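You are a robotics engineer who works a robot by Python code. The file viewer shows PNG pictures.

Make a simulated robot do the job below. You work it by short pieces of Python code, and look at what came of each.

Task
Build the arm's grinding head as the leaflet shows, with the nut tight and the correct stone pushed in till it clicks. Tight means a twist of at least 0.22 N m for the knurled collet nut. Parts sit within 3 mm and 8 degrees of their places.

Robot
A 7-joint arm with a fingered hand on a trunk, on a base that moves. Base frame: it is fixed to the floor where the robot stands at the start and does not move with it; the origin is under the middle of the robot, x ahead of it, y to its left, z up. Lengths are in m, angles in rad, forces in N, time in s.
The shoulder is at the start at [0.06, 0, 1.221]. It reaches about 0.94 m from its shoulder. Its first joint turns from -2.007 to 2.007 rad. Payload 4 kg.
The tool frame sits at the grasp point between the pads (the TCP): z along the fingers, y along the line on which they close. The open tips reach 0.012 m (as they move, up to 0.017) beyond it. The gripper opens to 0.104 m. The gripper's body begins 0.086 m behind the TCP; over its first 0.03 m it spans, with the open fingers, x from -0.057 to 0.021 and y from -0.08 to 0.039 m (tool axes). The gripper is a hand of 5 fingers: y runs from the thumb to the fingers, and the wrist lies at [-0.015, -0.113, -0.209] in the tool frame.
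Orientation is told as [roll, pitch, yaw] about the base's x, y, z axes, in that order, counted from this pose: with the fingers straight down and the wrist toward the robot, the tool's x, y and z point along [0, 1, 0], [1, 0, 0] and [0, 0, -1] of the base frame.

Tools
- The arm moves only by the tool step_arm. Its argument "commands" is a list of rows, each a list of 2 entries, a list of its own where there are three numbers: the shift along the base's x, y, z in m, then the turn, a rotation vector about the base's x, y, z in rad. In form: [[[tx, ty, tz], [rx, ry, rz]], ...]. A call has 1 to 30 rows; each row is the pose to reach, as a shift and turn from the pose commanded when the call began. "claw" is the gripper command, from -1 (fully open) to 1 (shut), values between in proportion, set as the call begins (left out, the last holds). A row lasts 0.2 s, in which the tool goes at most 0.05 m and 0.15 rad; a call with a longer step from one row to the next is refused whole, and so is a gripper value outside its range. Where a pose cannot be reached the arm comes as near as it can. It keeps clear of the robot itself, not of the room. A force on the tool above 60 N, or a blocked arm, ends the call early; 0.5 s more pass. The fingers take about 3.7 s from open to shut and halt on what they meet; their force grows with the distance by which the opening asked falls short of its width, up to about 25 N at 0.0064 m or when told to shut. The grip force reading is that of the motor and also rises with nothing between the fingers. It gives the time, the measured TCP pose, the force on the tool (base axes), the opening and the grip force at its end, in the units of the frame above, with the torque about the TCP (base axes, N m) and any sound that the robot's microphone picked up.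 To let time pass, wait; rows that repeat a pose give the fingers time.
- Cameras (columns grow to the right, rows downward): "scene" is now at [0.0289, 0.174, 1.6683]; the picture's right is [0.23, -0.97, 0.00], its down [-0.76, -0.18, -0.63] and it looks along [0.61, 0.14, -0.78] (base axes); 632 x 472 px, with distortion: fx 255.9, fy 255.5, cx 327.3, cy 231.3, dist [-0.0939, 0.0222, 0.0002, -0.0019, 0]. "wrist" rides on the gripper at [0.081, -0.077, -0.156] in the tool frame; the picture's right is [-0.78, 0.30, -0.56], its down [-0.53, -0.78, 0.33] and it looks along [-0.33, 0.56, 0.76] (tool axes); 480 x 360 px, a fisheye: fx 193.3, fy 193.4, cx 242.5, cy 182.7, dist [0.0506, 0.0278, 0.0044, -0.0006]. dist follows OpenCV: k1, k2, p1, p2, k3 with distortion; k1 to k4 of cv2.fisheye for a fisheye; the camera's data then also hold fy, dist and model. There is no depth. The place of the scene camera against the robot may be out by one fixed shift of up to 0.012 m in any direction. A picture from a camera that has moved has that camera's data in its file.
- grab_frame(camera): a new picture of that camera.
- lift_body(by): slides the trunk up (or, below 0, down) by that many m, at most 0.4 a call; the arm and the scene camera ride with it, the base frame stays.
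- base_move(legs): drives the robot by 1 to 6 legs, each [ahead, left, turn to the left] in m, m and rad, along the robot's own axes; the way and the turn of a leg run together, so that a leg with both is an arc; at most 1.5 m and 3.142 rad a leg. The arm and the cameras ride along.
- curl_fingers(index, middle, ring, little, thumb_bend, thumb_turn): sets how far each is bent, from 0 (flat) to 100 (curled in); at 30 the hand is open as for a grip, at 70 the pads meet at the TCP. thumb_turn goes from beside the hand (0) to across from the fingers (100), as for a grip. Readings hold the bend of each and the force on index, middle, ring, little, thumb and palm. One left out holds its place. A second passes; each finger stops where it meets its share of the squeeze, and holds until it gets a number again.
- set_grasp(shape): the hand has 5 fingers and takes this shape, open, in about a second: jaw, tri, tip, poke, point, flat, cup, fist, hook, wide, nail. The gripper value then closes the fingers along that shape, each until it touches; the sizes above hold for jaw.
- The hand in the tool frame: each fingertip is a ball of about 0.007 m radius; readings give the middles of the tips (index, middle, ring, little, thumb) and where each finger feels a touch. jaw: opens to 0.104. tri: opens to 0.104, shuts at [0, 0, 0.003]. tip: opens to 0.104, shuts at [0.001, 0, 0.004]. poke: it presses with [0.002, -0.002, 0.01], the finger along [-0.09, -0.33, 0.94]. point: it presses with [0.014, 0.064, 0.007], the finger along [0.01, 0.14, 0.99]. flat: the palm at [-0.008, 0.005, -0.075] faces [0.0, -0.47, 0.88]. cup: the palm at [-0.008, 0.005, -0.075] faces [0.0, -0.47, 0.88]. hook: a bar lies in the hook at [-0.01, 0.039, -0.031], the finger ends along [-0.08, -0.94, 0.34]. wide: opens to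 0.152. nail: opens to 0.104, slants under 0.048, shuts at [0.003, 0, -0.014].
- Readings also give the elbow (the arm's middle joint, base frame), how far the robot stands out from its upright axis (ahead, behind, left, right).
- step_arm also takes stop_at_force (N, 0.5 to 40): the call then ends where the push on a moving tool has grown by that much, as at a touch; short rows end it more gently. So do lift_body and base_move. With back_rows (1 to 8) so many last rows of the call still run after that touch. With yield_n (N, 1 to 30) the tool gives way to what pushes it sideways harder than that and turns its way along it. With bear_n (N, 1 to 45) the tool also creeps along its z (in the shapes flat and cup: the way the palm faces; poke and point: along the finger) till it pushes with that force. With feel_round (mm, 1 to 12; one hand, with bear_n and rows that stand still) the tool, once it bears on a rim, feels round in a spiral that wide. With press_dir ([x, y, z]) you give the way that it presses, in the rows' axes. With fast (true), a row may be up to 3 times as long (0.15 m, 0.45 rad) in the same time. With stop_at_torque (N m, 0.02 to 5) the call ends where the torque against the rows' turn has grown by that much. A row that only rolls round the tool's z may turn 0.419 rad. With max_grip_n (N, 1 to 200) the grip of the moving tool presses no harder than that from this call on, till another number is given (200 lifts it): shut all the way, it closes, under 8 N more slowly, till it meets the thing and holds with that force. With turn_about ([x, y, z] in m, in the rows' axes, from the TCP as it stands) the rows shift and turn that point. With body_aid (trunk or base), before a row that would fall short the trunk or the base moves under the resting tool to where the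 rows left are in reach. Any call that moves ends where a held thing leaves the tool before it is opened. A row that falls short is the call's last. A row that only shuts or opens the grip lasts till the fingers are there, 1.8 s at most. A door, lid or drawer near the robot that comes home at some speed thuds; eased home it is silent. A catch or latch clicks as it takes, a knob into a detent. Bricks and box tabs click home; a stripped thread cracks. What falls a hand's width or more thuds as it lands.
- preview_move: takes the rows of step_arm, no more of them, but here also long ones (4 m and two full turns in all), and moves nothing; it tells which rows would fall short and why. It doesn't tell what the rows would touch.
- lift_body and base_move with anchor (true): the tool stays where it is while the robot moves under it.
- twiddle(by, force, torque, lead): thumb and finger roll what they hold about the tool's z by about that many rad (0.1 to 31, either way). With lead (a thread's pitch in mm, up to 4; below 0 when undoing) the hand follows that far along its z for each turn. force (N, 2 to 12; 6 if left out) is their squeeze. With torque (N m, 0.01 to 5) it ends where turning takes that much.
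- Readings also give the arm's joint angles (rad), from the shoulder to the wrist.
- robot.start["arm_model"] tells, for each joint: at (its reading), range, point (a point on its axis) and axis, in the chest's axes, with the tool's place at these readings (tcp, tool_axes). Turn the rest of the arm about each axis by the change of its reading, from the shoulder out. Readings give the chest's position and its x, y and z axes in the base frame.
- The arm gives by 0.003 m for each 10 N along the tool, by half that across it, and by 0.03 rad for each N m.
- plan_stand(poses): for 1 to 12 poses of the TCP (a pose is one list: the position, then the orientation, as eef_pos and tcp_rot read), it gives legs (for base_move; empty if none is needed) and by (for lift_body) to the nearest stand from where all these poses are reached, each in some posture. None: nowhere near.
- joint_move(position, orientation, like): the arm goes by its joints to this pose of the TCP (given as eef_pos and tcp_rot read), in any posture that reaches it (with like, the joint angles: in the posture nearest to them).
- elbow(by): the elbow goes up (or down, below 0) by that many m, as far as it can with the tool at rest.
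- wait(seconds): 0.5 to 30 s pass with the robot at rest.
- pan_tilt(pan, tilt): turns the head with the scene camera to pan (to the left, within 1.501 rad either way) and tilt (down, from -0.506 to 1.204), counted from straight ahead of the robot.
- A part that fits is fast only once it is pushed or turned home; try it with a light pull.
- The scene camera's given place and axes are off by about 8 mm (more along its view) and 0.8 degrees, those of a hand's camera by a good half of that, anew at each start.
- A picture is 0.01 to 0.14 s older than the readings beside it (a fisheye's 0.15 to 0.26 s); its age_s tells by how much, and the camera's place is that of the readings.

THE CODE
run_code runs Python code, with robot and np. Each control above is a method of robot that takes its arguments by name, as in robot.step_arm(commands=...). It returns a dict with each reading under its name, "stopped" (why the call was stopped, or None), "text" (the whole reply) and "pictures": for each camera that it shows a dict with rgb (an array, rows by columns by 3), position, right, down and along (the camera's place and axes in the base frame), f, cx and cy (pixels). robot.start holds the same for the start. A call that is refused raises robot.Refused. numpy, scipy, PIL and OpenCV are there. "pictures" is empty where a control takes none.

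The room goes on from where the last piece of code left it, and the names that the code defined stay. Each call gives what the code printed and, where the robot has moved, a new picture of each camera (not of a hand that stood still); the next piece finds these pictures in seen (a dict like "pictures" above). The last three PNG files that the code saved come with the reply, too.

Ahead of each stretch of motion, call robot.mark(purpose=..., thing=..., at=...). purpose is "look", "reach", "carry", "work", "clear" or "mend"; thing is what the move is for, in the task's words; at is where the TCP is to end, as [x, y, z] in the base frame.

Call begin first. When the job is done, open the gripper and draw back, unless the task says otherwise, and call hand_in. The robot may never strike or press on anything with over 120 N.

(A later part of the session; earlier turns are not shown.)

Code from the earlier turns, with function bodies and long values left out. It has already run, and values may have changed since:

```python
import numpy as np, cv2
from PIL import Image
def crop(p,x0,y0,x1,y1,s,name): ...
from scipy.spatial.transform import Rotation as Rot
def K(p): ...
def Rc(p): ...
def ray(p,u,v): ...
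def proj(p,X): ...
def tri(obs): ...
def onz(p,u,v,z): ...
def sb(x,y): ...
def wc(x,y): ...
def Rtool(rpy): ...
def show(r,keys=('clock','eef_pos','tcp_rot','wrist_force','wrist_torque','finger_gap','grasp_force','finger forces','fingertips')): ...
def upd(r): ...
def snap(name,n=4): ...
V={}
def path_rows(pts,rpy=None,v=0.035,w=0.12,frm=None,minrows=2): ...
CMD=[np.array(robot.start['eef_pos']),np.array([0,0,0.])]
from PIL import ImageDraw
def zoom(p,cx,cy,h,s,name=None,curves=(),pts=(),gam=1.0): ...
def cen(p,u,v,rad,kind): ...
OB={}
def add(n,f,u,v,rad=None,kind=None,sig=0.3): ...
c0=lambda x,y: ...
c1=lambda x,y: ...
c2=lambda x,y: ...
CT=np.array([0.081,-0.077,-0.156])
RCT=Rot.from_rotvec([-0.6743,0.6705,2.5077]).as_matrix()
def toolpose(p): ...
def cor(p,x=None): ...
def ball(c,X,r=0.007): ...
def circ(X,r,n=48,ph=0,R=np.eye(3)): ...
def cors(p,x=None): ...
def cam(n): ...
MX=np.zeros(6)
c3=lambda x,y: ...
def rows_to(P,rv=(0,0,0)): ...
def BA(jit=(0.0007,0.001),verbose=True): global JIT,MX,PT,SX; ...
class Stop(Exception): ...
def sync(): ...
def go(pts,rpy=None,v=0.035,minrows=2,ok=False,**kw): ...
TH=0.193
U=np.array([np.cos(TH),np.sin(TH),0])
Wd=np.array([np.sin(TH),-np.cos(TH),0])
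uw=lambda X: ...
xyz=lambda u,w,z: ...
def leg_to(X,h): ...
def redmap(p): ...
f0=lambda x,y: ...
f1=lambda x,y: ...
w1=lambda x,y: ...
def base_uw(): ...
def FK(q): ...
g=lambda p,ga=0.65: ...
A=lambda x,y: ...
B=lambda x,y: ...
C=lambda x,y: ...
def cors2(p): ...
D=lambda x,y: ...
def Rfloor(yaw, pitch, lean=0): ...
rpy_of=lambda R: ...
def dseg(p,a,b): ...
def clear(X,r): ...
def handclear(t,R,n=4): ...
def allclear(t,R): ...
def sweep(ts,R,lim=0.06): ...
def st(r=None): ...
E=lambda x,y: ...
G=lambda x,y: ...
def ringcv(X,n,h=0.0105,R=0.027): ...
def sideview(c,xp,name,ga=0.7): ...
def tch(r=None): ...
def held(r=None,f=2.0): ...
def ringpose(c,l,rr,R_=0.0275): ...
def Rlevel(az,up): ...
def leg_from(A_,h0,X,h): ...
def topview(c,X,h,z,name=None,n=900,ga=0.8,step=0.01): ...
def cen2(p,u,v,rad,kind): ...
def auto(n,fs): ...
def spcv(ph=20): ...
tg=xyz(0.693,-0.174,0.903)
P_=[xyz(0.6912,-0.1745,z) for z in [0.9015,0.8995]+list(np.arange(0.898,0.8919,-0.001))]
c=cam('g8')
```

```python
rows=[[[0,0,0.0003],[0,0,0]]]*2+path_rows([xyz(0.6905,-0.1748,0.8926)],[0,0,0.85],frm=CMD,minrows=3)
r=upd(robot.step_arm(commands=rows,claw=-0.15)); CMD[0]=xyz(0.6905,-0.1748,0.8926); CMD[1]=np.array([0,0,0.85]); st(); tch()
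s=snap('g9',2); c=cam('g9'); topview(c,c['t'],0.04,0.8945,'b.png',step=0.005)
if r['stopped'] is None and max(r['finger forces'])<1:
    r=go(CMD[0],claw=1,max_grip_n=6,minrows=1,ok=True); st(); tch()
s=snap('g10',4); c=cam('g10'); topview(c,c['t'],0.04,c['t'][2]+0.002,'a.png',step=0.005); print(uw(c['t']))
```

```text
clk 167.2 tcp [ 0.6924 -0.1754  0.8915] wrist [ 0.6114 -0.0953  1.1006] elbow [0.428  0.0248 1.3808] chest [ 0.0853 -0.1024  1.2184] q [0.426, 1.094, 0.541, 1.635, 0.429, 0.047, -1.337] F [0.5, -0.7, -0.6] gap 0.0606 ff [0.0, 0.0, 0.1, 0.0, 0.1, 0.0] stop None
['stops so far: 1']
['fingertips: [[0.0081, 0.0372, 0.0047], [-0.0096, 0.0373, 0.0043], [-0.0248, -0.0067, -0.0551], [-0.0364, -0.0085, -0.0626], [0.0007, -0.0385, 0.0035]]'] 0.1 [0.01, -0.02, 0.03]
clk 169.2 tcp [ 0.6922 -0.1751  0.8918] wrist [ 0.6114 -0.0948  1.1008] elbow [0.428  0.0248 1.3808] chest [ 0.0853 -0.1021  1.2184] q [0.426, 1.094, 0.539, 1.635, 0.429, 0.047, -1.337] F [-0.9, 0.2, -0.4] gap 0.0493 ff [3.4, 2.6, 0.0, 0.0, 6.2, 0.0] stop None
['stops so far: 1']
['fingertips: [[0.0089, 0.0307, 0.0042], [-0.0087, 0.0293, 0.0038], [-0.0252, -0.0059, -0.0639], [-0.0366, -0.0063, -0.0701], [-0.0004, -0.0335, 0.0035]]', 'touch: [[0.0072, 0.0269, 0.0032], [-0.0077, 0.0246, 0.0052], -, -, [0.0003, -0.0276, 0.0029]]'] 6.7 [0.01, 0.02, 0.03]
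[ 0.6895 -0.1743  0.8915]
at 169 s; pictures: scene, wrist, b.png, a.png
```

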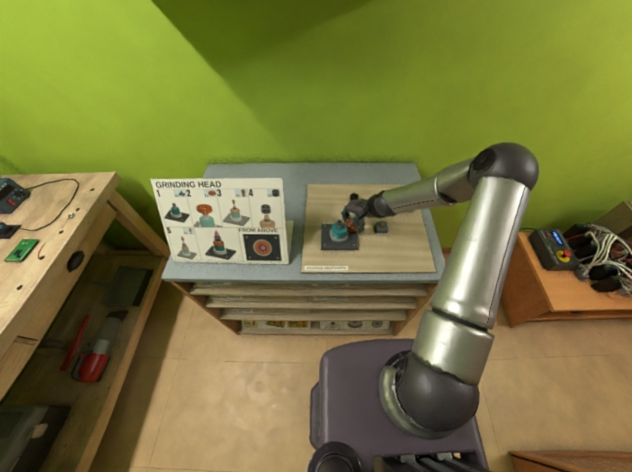

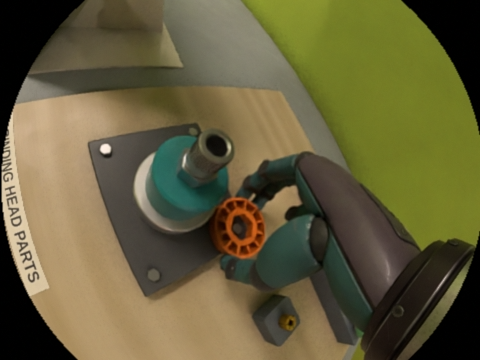

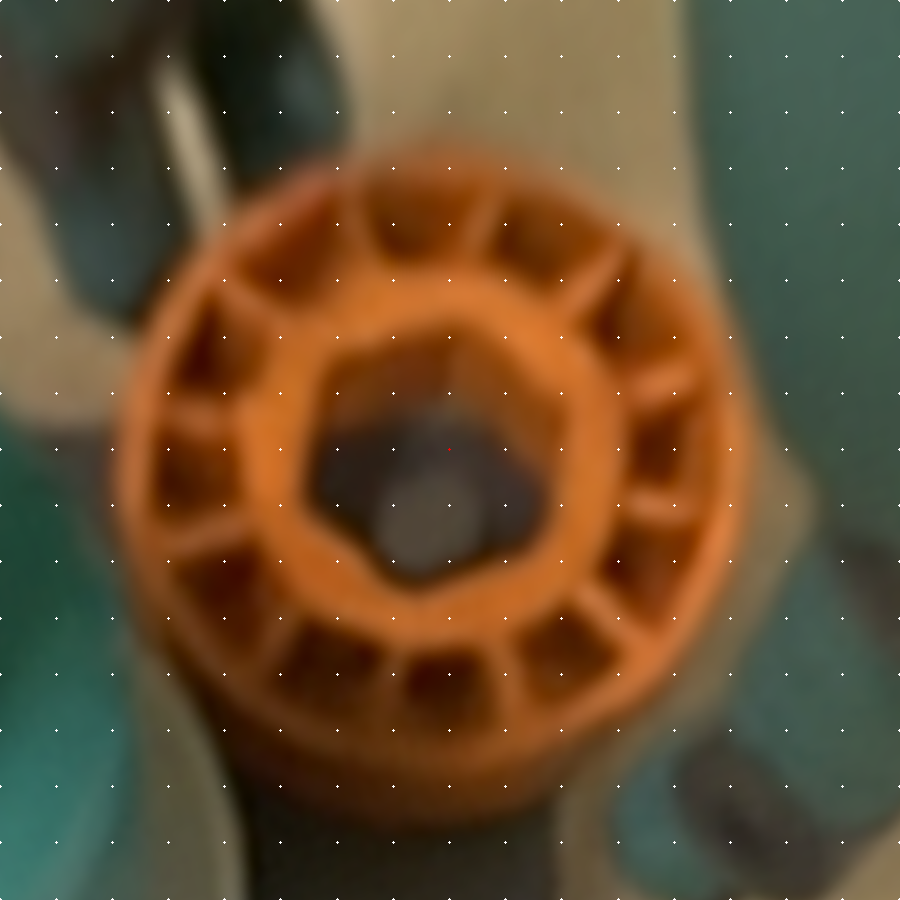

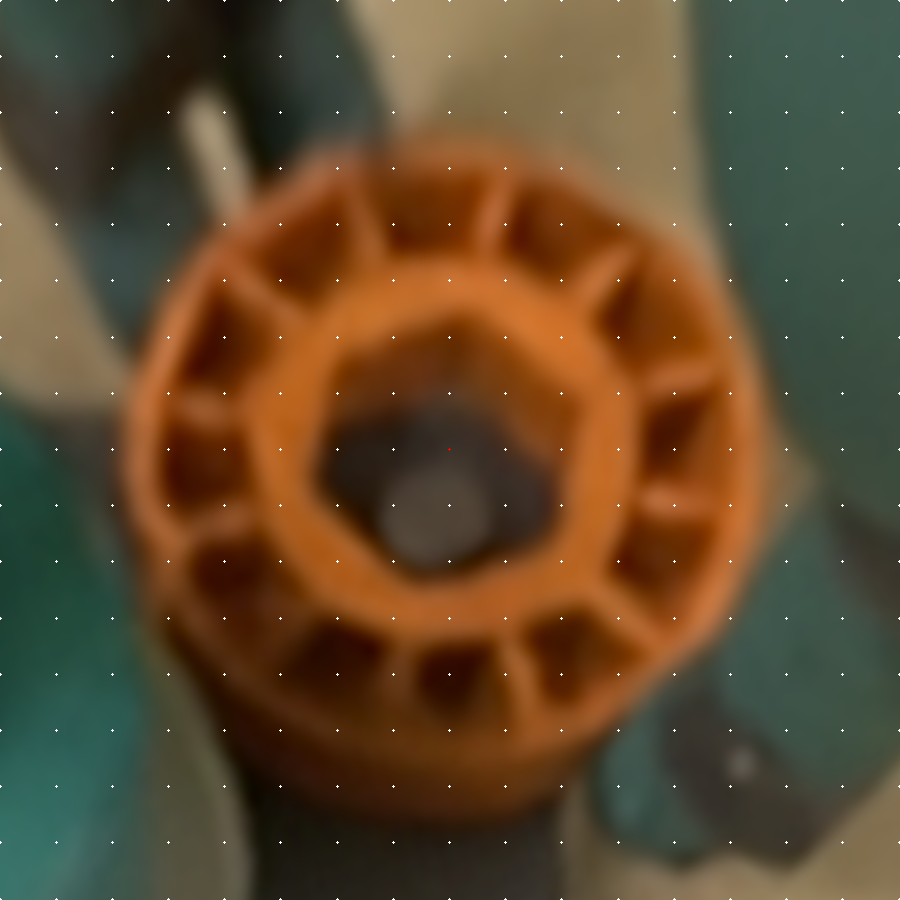

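```python
for n in('g7','g8','g10'): auto(n,['sp','s1','s2'])
so=BA(jit=(0.0009,0.0012),verbose=False); sp=PT['sp']; print(sp,uw(sp),uw(np.mean([PT[k] for k in('s1','s2','s3','s4')],0)))
robot.mark(purpose='carry',thing='orange fan ring',at=[float(sp[0]),float(sp[1]),0.943])
tg=np.r_[sp[:2],0.978]+0.0005*U
r=go([np.r_[CMD[0][:2],0.995],np.r_[tg[:2],0.995],tg],[0,0,1.007],v=0.018); st(); tch()
s=snap('h0',4); c=cam('h0'); print(uw(c['t']))
zoom(c,238,229,34,15,'a.png',[(circ(sp,0.006),'cyan'),(circ(sp,0.01),'cyan'),(circ([sp[0],sp[1],0.9357],0.025),'cyan'),(circ(c['t']+[0,0,0.003]-0.0005*U,0.013,6,TH),'yellow'),(circ(c['t']-[0,0,0.007]-0.0005*U,0.013,6,TH),'white')],gam=0.8)
```

```text
g7 sp [ 1.51 -0.8 ]
g7 s1 [ 0.41 -0.53]
g7 s2 [0.89 0.11]
g8 sp [-0.07 -0.23]
g8 s1 [-0.36 -0.49]
g8 s2 [-0.38  0.25]
g10 sp [-1.97  1.59]
g10 s1 [-1.11  0.71]
g10 s2 [-1.26  1.15]
cost 47.45610129615895 n 316 mount [-0.0021  0.0124  0.0079 -0.0023 -0.0035  0.0025] [0.0009 0.0008 0.001  0.0019 0.002  0.0017] scene [ 0.0107  0.0017 -0.0133 -0.0009 -0.0082  0.0127]
[0.5914 0.3467 0.9674] [ 0.6469 -0.2269  0.9674] [ 0.6471 -0.227   0.8878]
clk 172.3 tcp [ 0.6489 -0.2276  0.9771] wrist [ 0.5809 -0.1362  1.1862] elbow [ 0.3888 -0.0102  1.4553] chest [ 0.085  -0.1024  1.2184] q [0.37, 0.834, 0.567, 1.792, 0.415, 0.157, -1.26] F [1.0, -0.6, 0.3] gap 0.0493 ff [3.4, 2.6, 0.0, 0.1, 6.1, 0.0] stop None
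['stops so far: 1']
['fingertips: [[0.0089, 0.0307, 0.0042], [-0.0087, 0.0293, 0.0038], [-0.0258, -0.0046, -0.0649], [-0.0366, -0.0063, -0.0701], [-0.0004, -0.0335, 0.0035]]', 'touch: [[0.0069, 0.0271, 0.0033], [-0.0083, 0.0239, 0.0046], -, -, [0.0001, -0.0276, 0.0032]]'] 5.4 [0.01, -0.01, 0.02]
[ 0.6469 -0.2265  0.9777]
a.png origin 204 195 scale 15
at 172 s; pictures: scene, wrist, a.png
```

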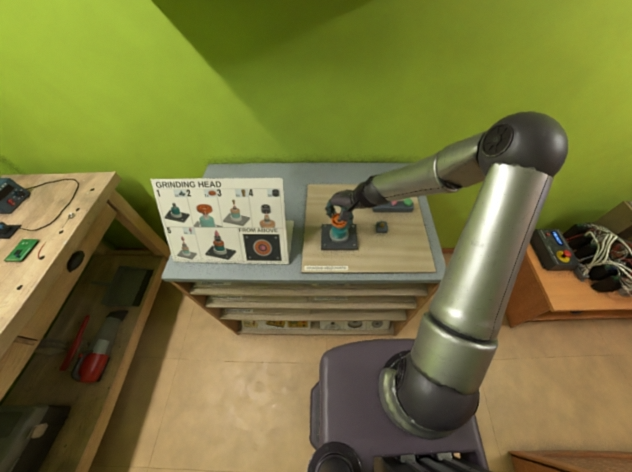

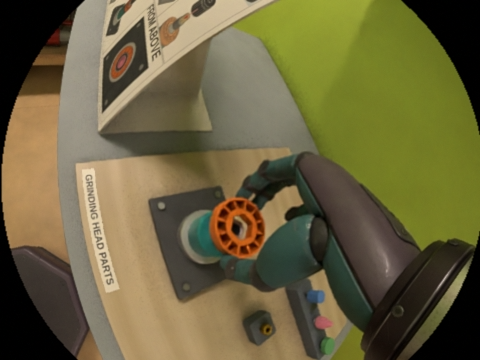

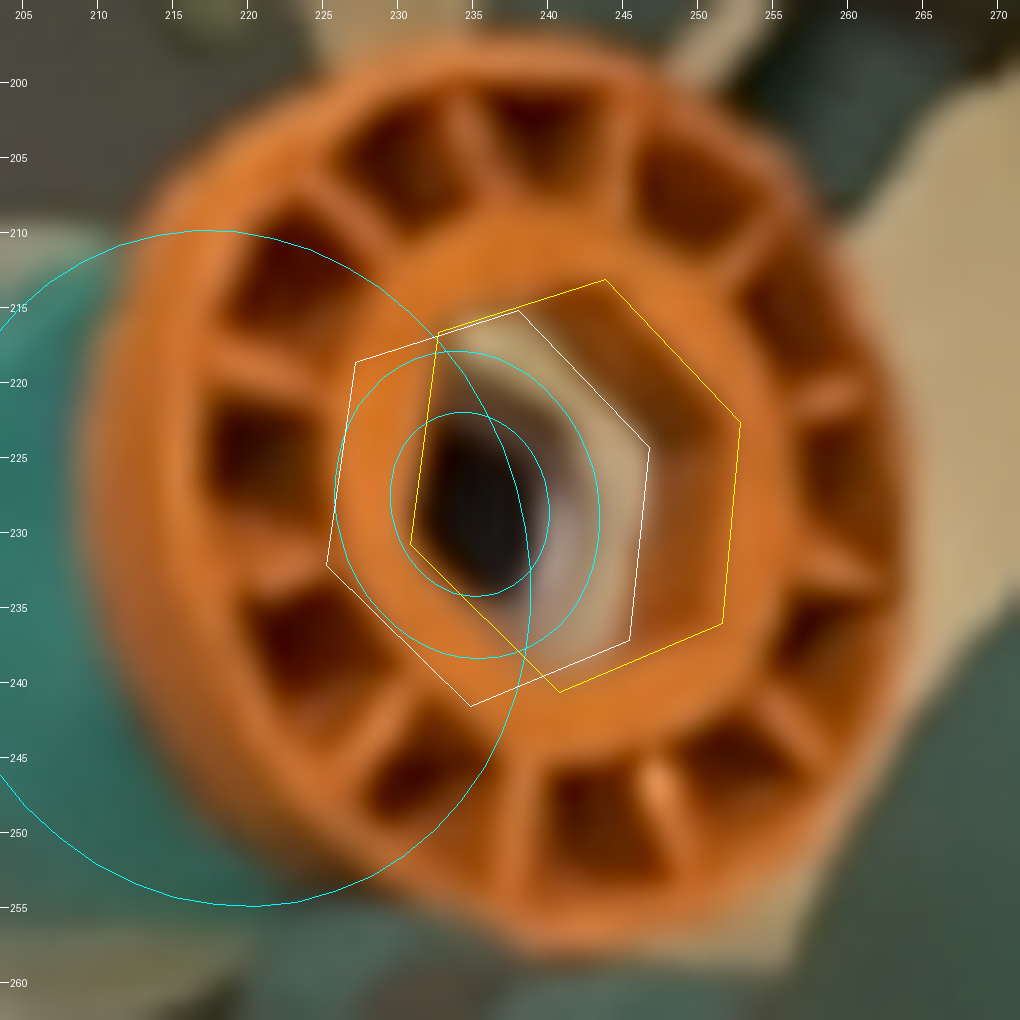

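```python
b=CMD[0]+0.0007*U-0.0002*Wd
P_=[np.r_[b[:2],z] for z in list(np.arange(0.9765,0.9585,-0.002))+list(np.arange(0.957,0.9395,-0.0013))]
r=upd(robot.step_arm(commands=rows_to(P_),stop_at_force=3)); st(); tch(); sync(); print(uw(CMD[0]))
s=snap('h1',4); c=cam('h1')
zoom(c,238,229,34,15,'a.png',[(circ(sp,0.006),'cyan')],gam=0.8)
```

```text
clk 177.6 tcp [ 0.6503 -0.2276  0.9428] wrist [ 0.5822 -0.1364  1.1519] elbow [ 0.4039 -0.0015  1.4266] chest [ 0.085  -0.1022  1.2184] q [0.382, 0.935, 0.583, 1.775, 0.386, 0.093, -1.29] F [0.6, -0.1, 1.0] gap 0.0493 ff [3.0, 2.9, 0.0, 0.0, 6.4, 0.0] stop stopped in row 24: the force on the tool changed by as much as was asked; the commanded pose now lies on the row's line, as far along as the tool got
['stops so far: 1', "stopped in row 24: the force on the tool changed by as much as was asked; the commanded pose now lies on the row's line, as far along as the tool got"]
['fingertips: [[0.0089, 0.0307, 0.0042], [-0.0087, 0.0293, 0.0038], [-0.0258, -0.0046, -0.0649], [-0.0366, -0.0063, -0.0701], [-0.0011, -0.0349, 0.0029]]', 'touch: [[0.0072, 0.0258, 0.0035], [-0.008, 0.0249, 0.0055], -, -, [-0.0004, -0.0285, 0.0022]]'] 6.1 [0.03, 0.0, -0.02]
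[ 0.6488 -0.227   0.943 ]
a.png origin 204 195 scale 15
at 178 s; pictures: scene, wrist, a.png
```

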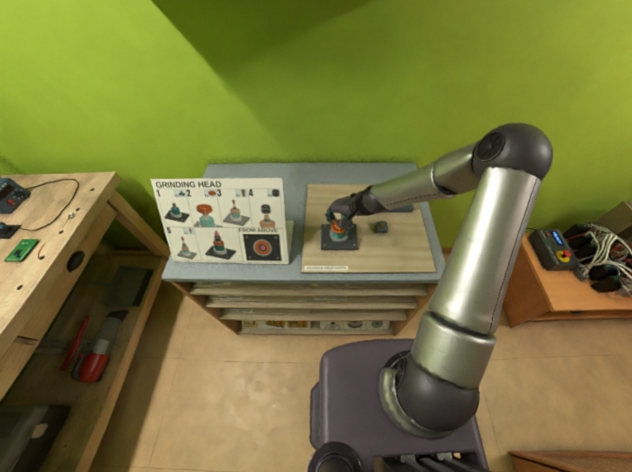

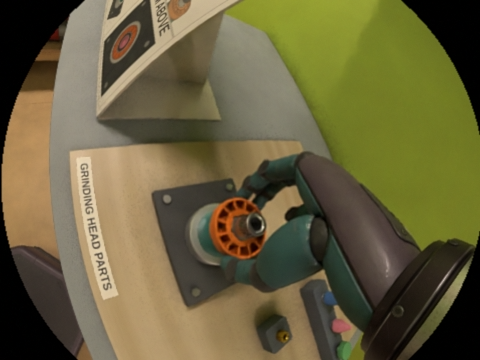

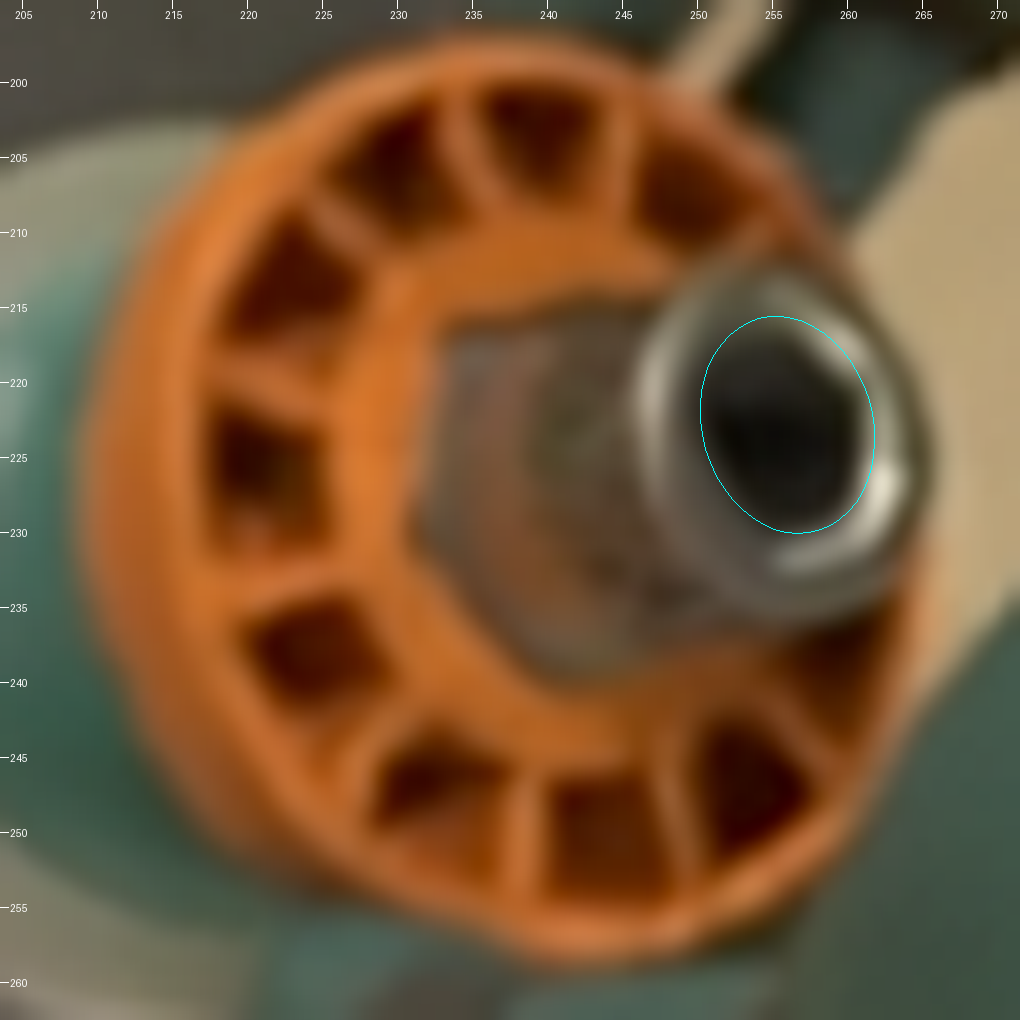

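```python
for n in('h0','h1'): auto(n,['s1','s2'])
add('h1','sp',255.5,223.3,sig=.35)
so=BA(jit=(0.0009,0.0012),verbose=False); sp=PT['sp']; print(sp)
def multi(ns,X,h,s,name,cv=(),gam=0.7,cols=3):
    ims=[]
    for n in ns:
        c=cam(n); u,v=proj(c,X)[0]; im=zoom(c,u,v,h,s,None,cv,gam=gam); ImageDraw.Draw(im).text((40,30),n,fill='yellow'); ims.append(im)
    w=ims[0].size[0]; C_=Image.new('RGB',(w*min(cols,len(ims)),w*((len(ims)+cols-1)//cols)))
    for i,im in enumerate(ims): C_.paste(im,(w*(i%cols),w*(i//cols)))
    C_.save(name)
multi(['v3','v4','v6','g1','g10','h1'],np.array([0.657,0.195,0.902]),15,15,'a.png')
```

```text
h0 s1 [-0.6   0.49]
h0 s2 [-0.39  0.28]
h1 s1 [-0.17  0.46]
h1 s2 [0.06 0.6 ]
h1 sp (255.5, 223.3) (255.5, 223.3)
cost 48.684370484313824 n 338 mount [-0.0022  0.0124  0.008  -0.0019 -0.003   0.0023] [0.0008 0.0008 0.0009 0.0019 0.002  0.0017] scene [ 0.0105  0.0017 -0.0138 -0.0005 -0.0081  0.0123]
[0.5915 0.3466 0.9671]
at 178 s; pictures: a.png
```

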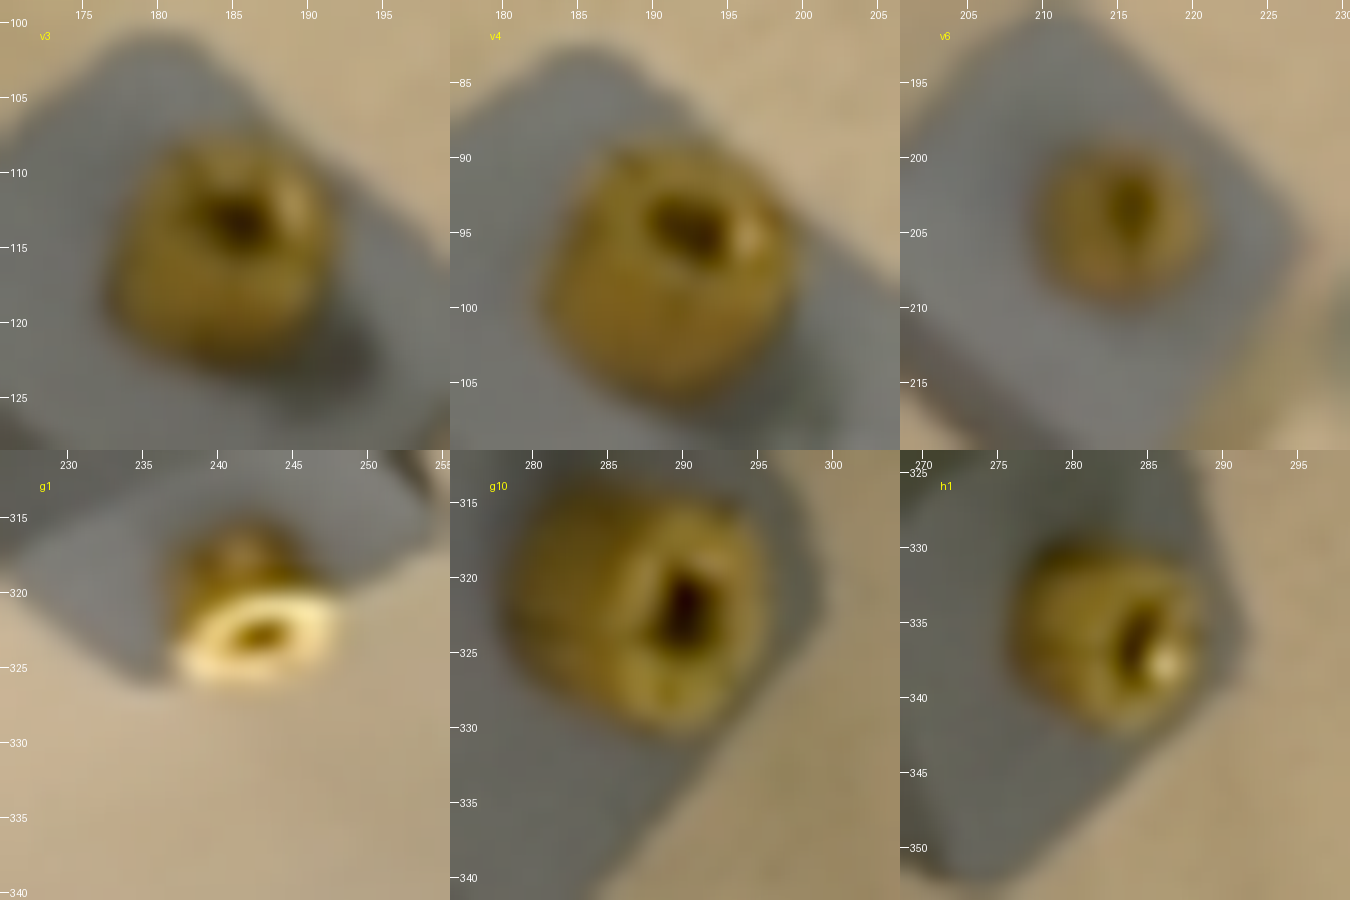

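```python
for n,u,v in [('v3',185.4,113.1),('v4',192.6,94.7),('v6',215.9,203.4),('g1',242.7,323.0),('g10',290.2,322.4),('h1',284.3,336.4)]: OB[(n,'coh')]=((u,v),.4)
so=BA(jit=(0.0009,0.0012),verbose=False); sp=PT['sp']; co=PT['coh']; print(sp,co,PT['nut'],PT['pk'])
sq=lambda X,h:circ(X,h*np.sqrt(2),4,TH+np.pi/4)
multi(['v3','v4','v6','g1','g10','h1'],co-[0,0,0.008],25,9,'a.png',[(circ(co,0.0068),'cyan'),(circ(co-[0,0,0.01],0.0075),'yellow'),(sq(co-[0,0,0.01],0.02),'white'),(sq([co[0],co[1],0.8702],0.02),'white')])
multi(['v2','v3','v4','v6','g0','v1'],PT['nut']-[0,0,0.012],15,15,'b.png',gam=0.4)
multi(['v2','v3','v4','h0','h1','g3'],PT['pk'],15,15,'c.png',gam=0.8)
```

```text
cost 49.73969571800207 n 348 mount [-0.0023  0.0124  0.0081 -0.0016 -0.0031  0.0025] [0.0008 0.0008 0.0009 0.0018 0.0019 0.0016] scene [ 0.0105  0.0017 -0.014  -0.0004 -0.008   0.0122]
[0.5915 0.3466 0.967 ] [0.6605 0.1969 0.8993] [0.7819 0.3143 0.8985] [0.7673 0.1612 0.9179]
at 178 s; pictures: a.png, b.png, c.png
```

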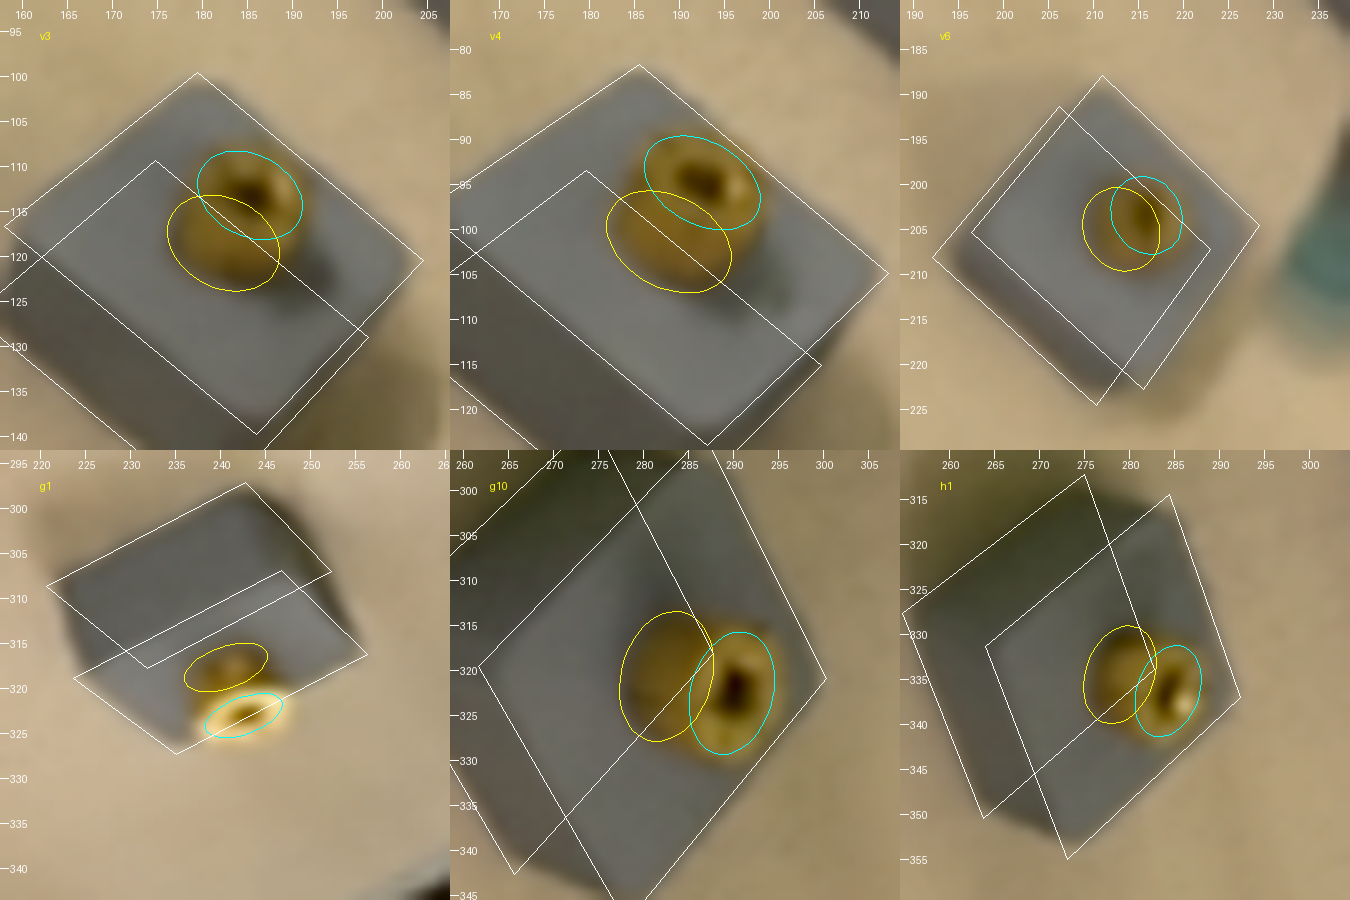

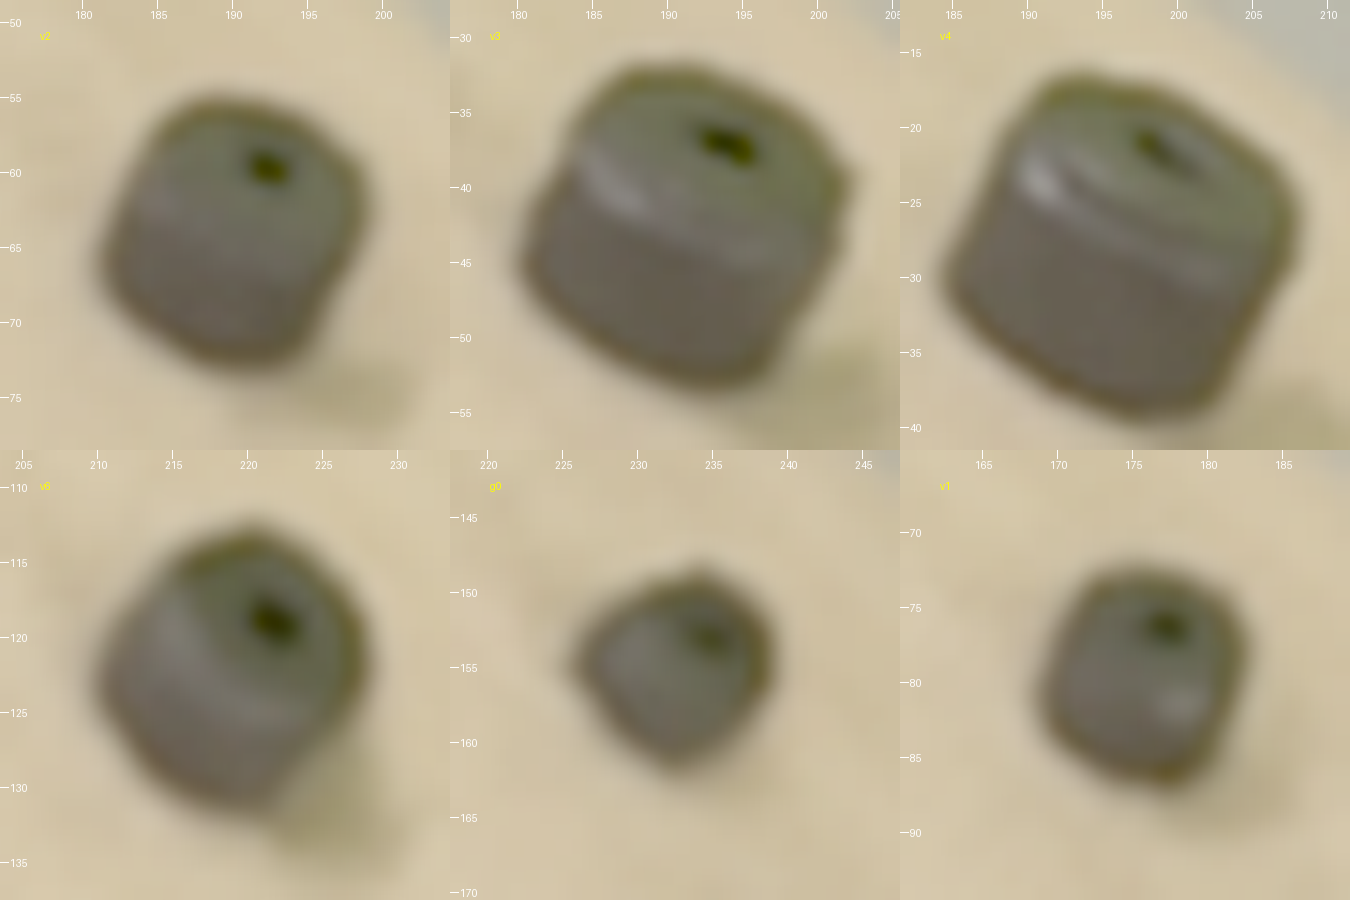

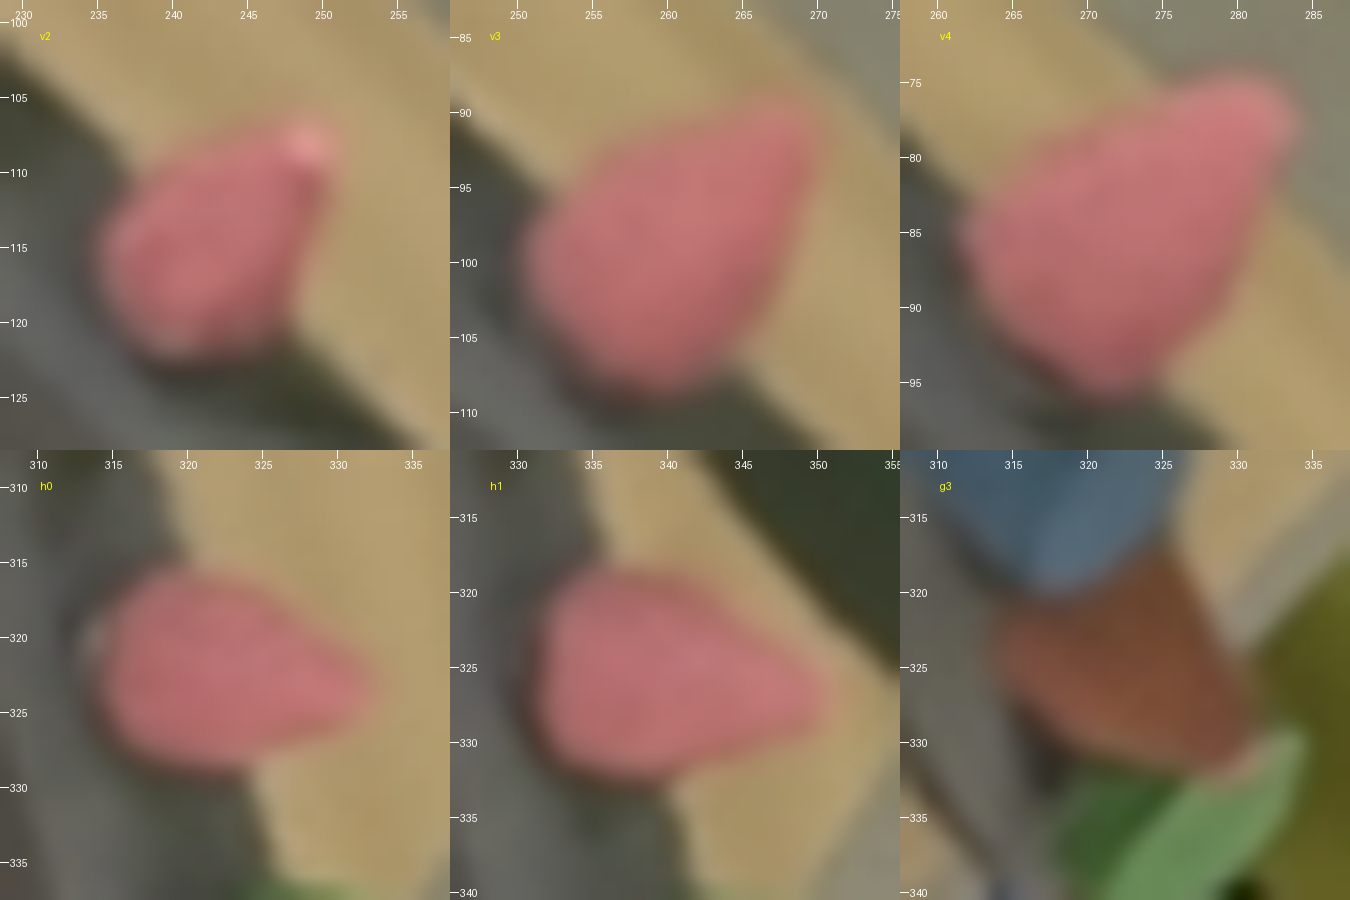

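```python
robot.mark(purpose='clear',thing='orange fan ring',at=[float(sp[0]),float(sp[1]),1.0])
r=upd(robot.step_arm(commands=[[[0,0,0.0003],[0,0,0]]]*2,claw=-0.4)); st()
robot.mark(purpose='reach',thing='brass collet',at=[float(co[0]),float(co[1]),0.885])
r=go([np.r_[CMD[0][:2],1.01],np.r_[co[:2],0.99],np.r_[co[:2],0.945]],[0,0,0.75],v=0.03); st()
r=upd(robot.set_grasp(shape='nail')); print(r['fingertips'],r['bend'])
s=snap('c0',4); c=cam('c0')
u,v=proj(c,sp-[0,0,0.02])[0]; zoom(c,u,v,45,10,'a.png',[(circ([sp[0],sp[1],0.9357],0.028),'cyan'),(circ([sp[0],sp[1],0.9457],0.028),'yellow')])
```

```text
clk 179.1 tcp [ 0.6501 -0.2274  0.9428] wrist [ 0.5827 -0.1356  1.1518] elbow [ 0.4071 -0.0013  1.4266] chest [ 0.0851 -0.1024  1.2184] q [0.384, 0.935, 0.585, 1.777, 0.386, 0.093, -1.29] F [-0.5, -0.3, 0.1] gap 0.0723 ff [0.0, 0.0, 0.0, 0.1, 0.0, 0.0] stop None
['stops so far: 1']
clk 182.0 tcp [ 0.6867 -0.0665  0.9455] wrist [0.5997 0.0075 1.1544] elbow [0.3746 0.069  1.4189] chest [ 0.0851 -0.1017  1.2184] q [0.653, 0.965, 0.553, 1.665, 0.367, 0.204, -1.3] F [-0.1, 0.3, -0.3] gap 0.0723 ff [0.0, 0.1, 0.1, 0.1, 0.1, 0.0] stop None
['stops so far: 1']
[[-0.0003, 0.0577, 0.0015], [-0.0083, -0.0032, -0.0424], [-0.0246, -0.0068, -0.0568], [-0.0358, -0.0077, -0.0616], [0.0004, -0.0589, 0.0003]] [32.0, 90.0, 95.0, 96.0, 9.0, 99.0]
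a.png origin 82 47 scale 10
at 185 s; pictures: scene, wrist, a.png
```

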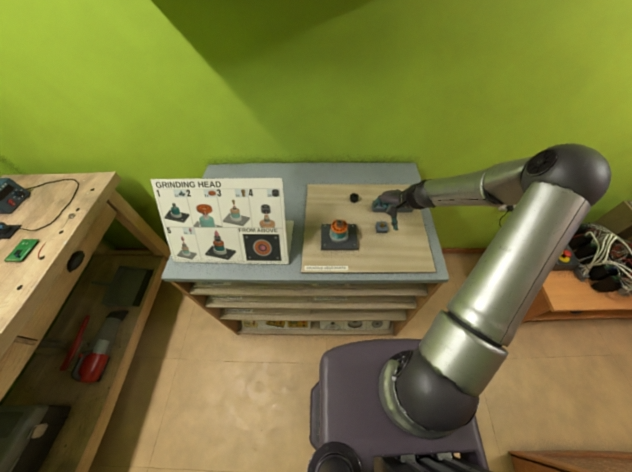

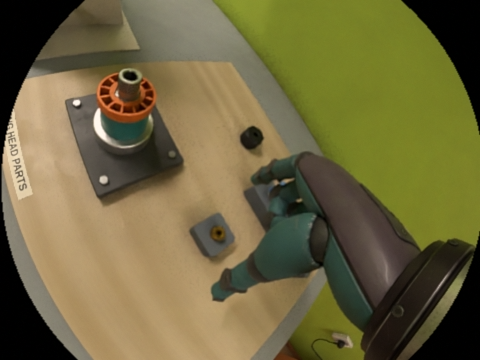

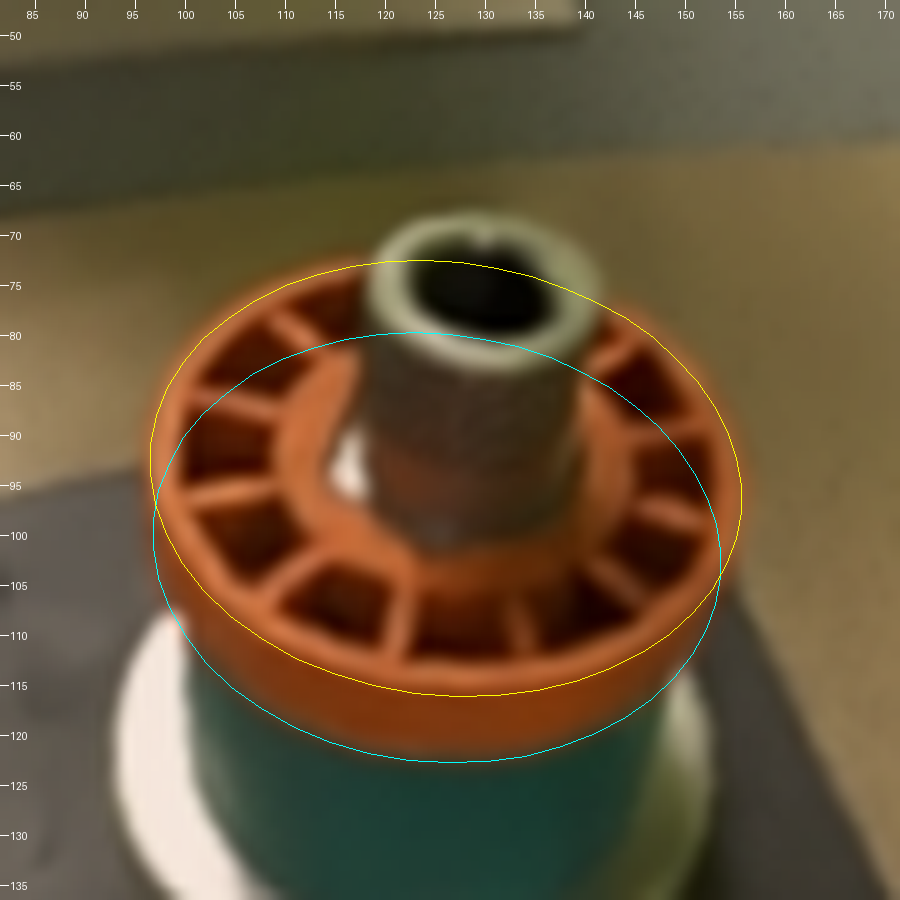

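```python
auto('c0',['sp','s1','s2','s3'])
r=go(np.r_[co[:2],0.912],[0,0,0.75],claw=0.5,minrows=10); st(); tch(); print(r['bend'])
s=snap('c1',4); c=cam('c1'); auto('c1',['sp','s1','s2','s3']); print(c['t'])
sideview(c,0.003,'b.png')
multi(['c0','c1'],co,15,20,'a.png',[(circ(co,0.008),'cyan')]); multi(['c0','c1'],PT['nut']-[0,0,0.01],18,17,'c.png',gam=0.4)
```

```text
c0 sp [ 0.01 -0.06]
c0 s1 [-0.43 -0.01]
c0 s2 [-0.34  0.4 ]
c0 s3 [-0.02  0.17]
clk 188.8 tcp [ 0.687  -0.0661  0.9128] wrist [0.5998 0.0076 1.1217] elbow [0.383  0.0831 1.3929] chest [ 0.0852 -0.1016  1.2184] q [0.663, 1.052, 0.567, 1.644, 0.344, 0.152, -1.33] F [-0.2, -0.9, 0.0] gap 0.0267 ff [0.0, 0.0, 0.0, 0.1, 0.0, 0.0] stop None
['stops so far: 1']
['fingertips: [[0.0031, 0.0209, -0.0146], [-0.0087, -0.0043, -0.047], [-0.0256, -0.0063, -0.0551], [-0.0358, -0.0077, -0.0616], [0.0033, -0.021, -0.0145]]'] 0.1 [-0.01, 0.02, -0.01]
[71.0, 93.0, 95.0, 96.0, 50.0, 100.0]
c1 sp [-1.71  0.81]
c1 s1 [-1.37  0.95]
c1 s2 [-1.11  1.18]
c1 s3 [-1.25  0.85]
[0.6589 0.1954 0.9132]
at 189 s; pictures: scene, wrist, b.png, a.png, c.png
```

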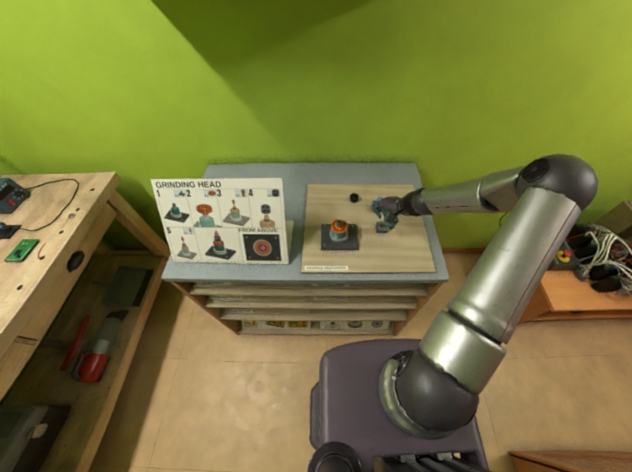

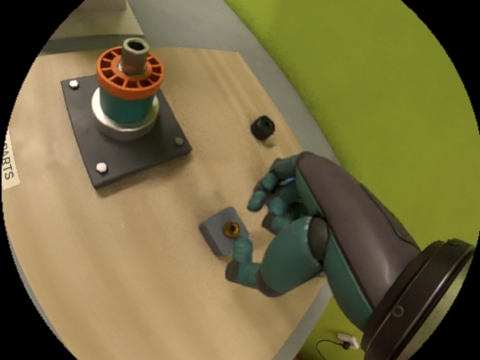

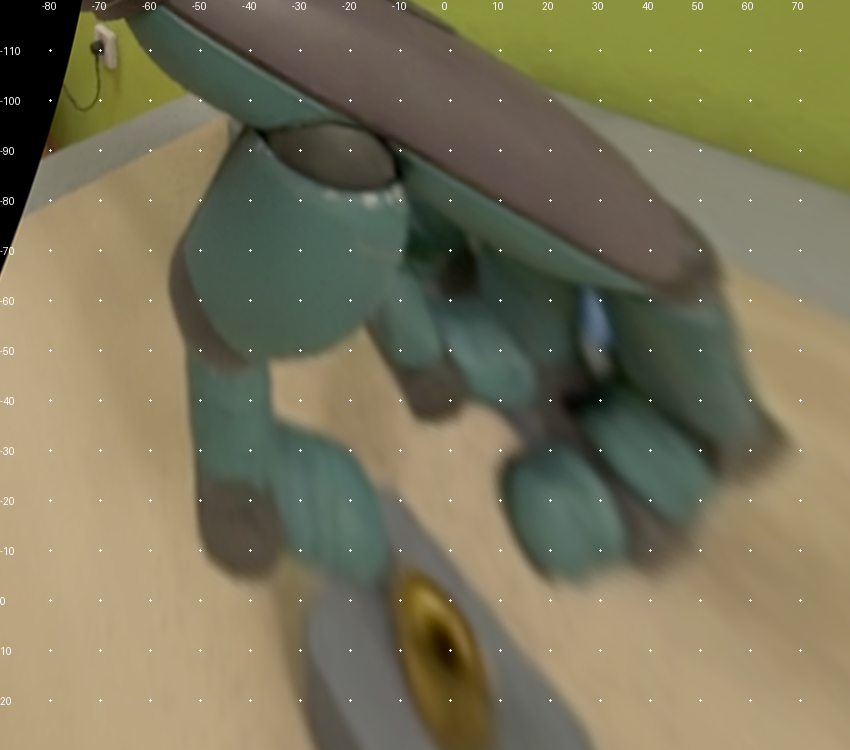

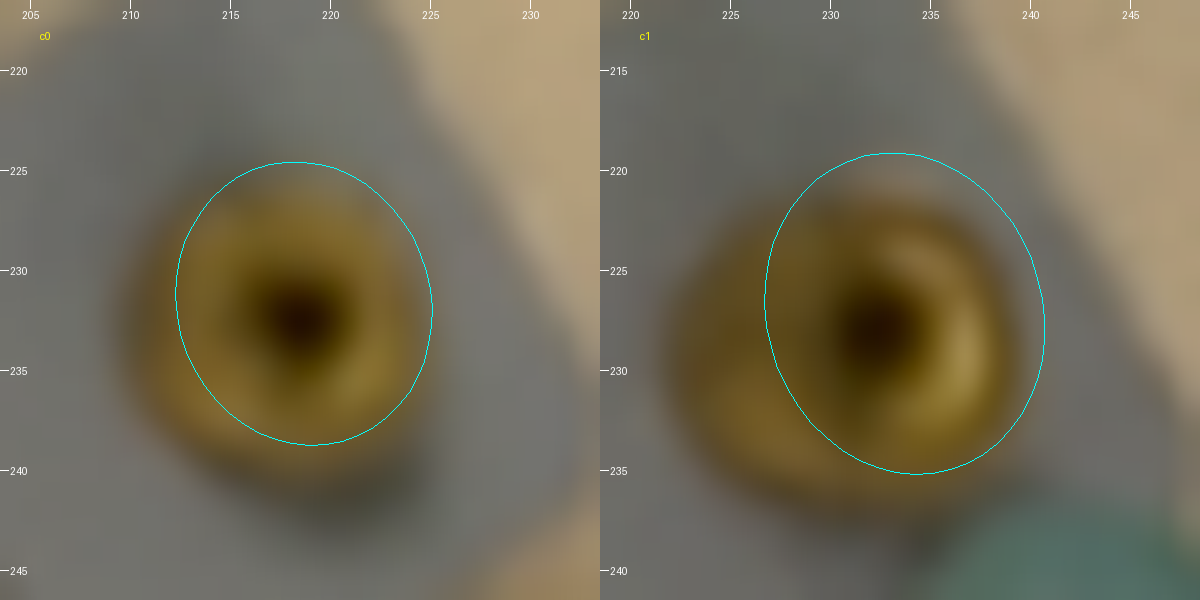

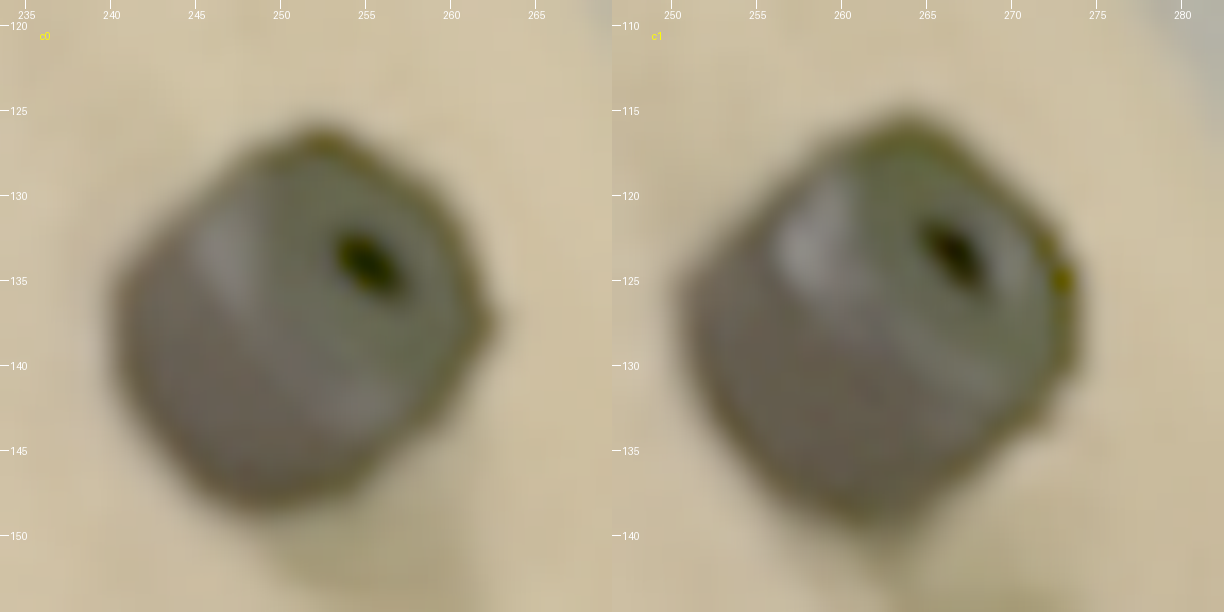

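```python
for k,q in {('c0','coh'):(218.5,232.5),('c1','coh'):(232.4,228.0),('c0','nut'):(255.0,134.0),('c1','nut'):(266.7,123.4),('v6','nut'):(221.7,119.0),('v4','nut'):(199.2,21.9),('v2','nut'):(192.3,59.7),('v3','nut'):(194,37.1)}.items(): OB[k]=(q,.35)
so=BA(jit=(0.0009,0.0012),verbose=False); sp=PT['sp']; co=PT['coh']; print(sp,co,PT['nut'])
def truet(n):
    c=cam(n); Rt=Rc(c)@(RCT@Rot.from_rotvec(MX[3:]).as_matrix()).T; return c['position']-Rt@(CT+MX[:3]),Rt
for n in('h0','h1','c0','c1'): print(n,truet(n)[0],V[n]['r']['eef_pos'],rpy_of(truet(n)[1]))
print('CMD',CMD)
CMD[0]=truet('c1')[0]
Rt=Rtool([0,0,0.75]); b=co-Rt@[0.003,0,0]
P_=[np.r_[b[:2],z] for z in [0.908,0.903,0.898,0.893,0.889,0.886]+list(np.arange(0.885,0.8745,-0.001))]
r=upd(robot.step_arm(commands=rows_to(P_),stop_at_force=2.5)); st(); tch(); sync(); print(CMD)
s=snap('c2',4); c=cam('c2'); zoom(c,245,225,35,14,'a.png',gam=0.7)
```

```text
cost 54.7382977364812 n 388 mount [-0.0023  0.0126  0.0081 -0.0025 -0.003   0.0024] [0.0008 0.0008 0.0009 0.0018 0.0019 0.0016] scene [ 0.0108  0.0018 -0.0138 -0.0008 -0.0079  0.0124]
[0.5915 0.3466 0.967 ] [0.6602 0.1967 0.8993] [0.7852 0.3167 0.8948]
h0 [0.5918 0.3465 0.9779] [0.5932, 0.3478, 0.9771] [-0.005   0.0001  1.005 ]
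h1 [0.5926 0.3471 0.9433] [0.5946, 0.3481, 0.9428] [-0.0044 -0.0007  1.0043]
c0 [0.6598 0.1959 0.9449] [0.661, 0.1971, 0.9457] [ 0.0072 -0.0007  0.7534]
c1 [0.6599 0.1956 0.914 ] [0.6616, 0.1966, 0.9128] [ 0.0072 -0.0013  0.7547]
CMD [array([0.6605, 0.1969, 0.912 ]), array([0.  , 0.  , 0.75])]
clk 191.5 tcp [ 0.6887 -0.0653  0.8826] wrist [0.6011 0.0085 1.0913] elbow [0.3971 0.0899 1.3661] chest [ 0.0849 -0.1017  1.2184] q [0.67, 1.138, 0.576, 1.609, 0.318, 0.119, -1.356] F [-0.5, 1.0, 2.2] gap 0.0259 ff [1.9, 0.0, 0.0, 0.1, 0.0, 0.1] stop stopped in row 11: the force on the tool changed by as much as was asked; the commanded pose now lies on the row's line, as far along as the tool got
['stops so far: 1', "stopped in row 11: the force on the tool changed by as much as was asked; the commanded pose now lies on the row's line, as far along as the tool got"]
['fingertips: [[0.002, 0.0205, -0.0139], [-0.0087, -0.0043, -0.047], [-0.0256, -0.0063, -0.0551], [-0.0358, -0.0077, -0.0616], [0.0033, -0.021, -0.0145]]', 'touch: [[0.0057, 0.0159, -0.0071], -, -, -, -]'] 0.0 [0.02, -0.02, 0.0]
[array([0.6633, 0.1955, 0.8832]), array([ 0.009 , -0.0017,  0.7539])]
a.png origin 210 190 scale 14
at 192 s; pictures: scene, wrist, a.png
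```

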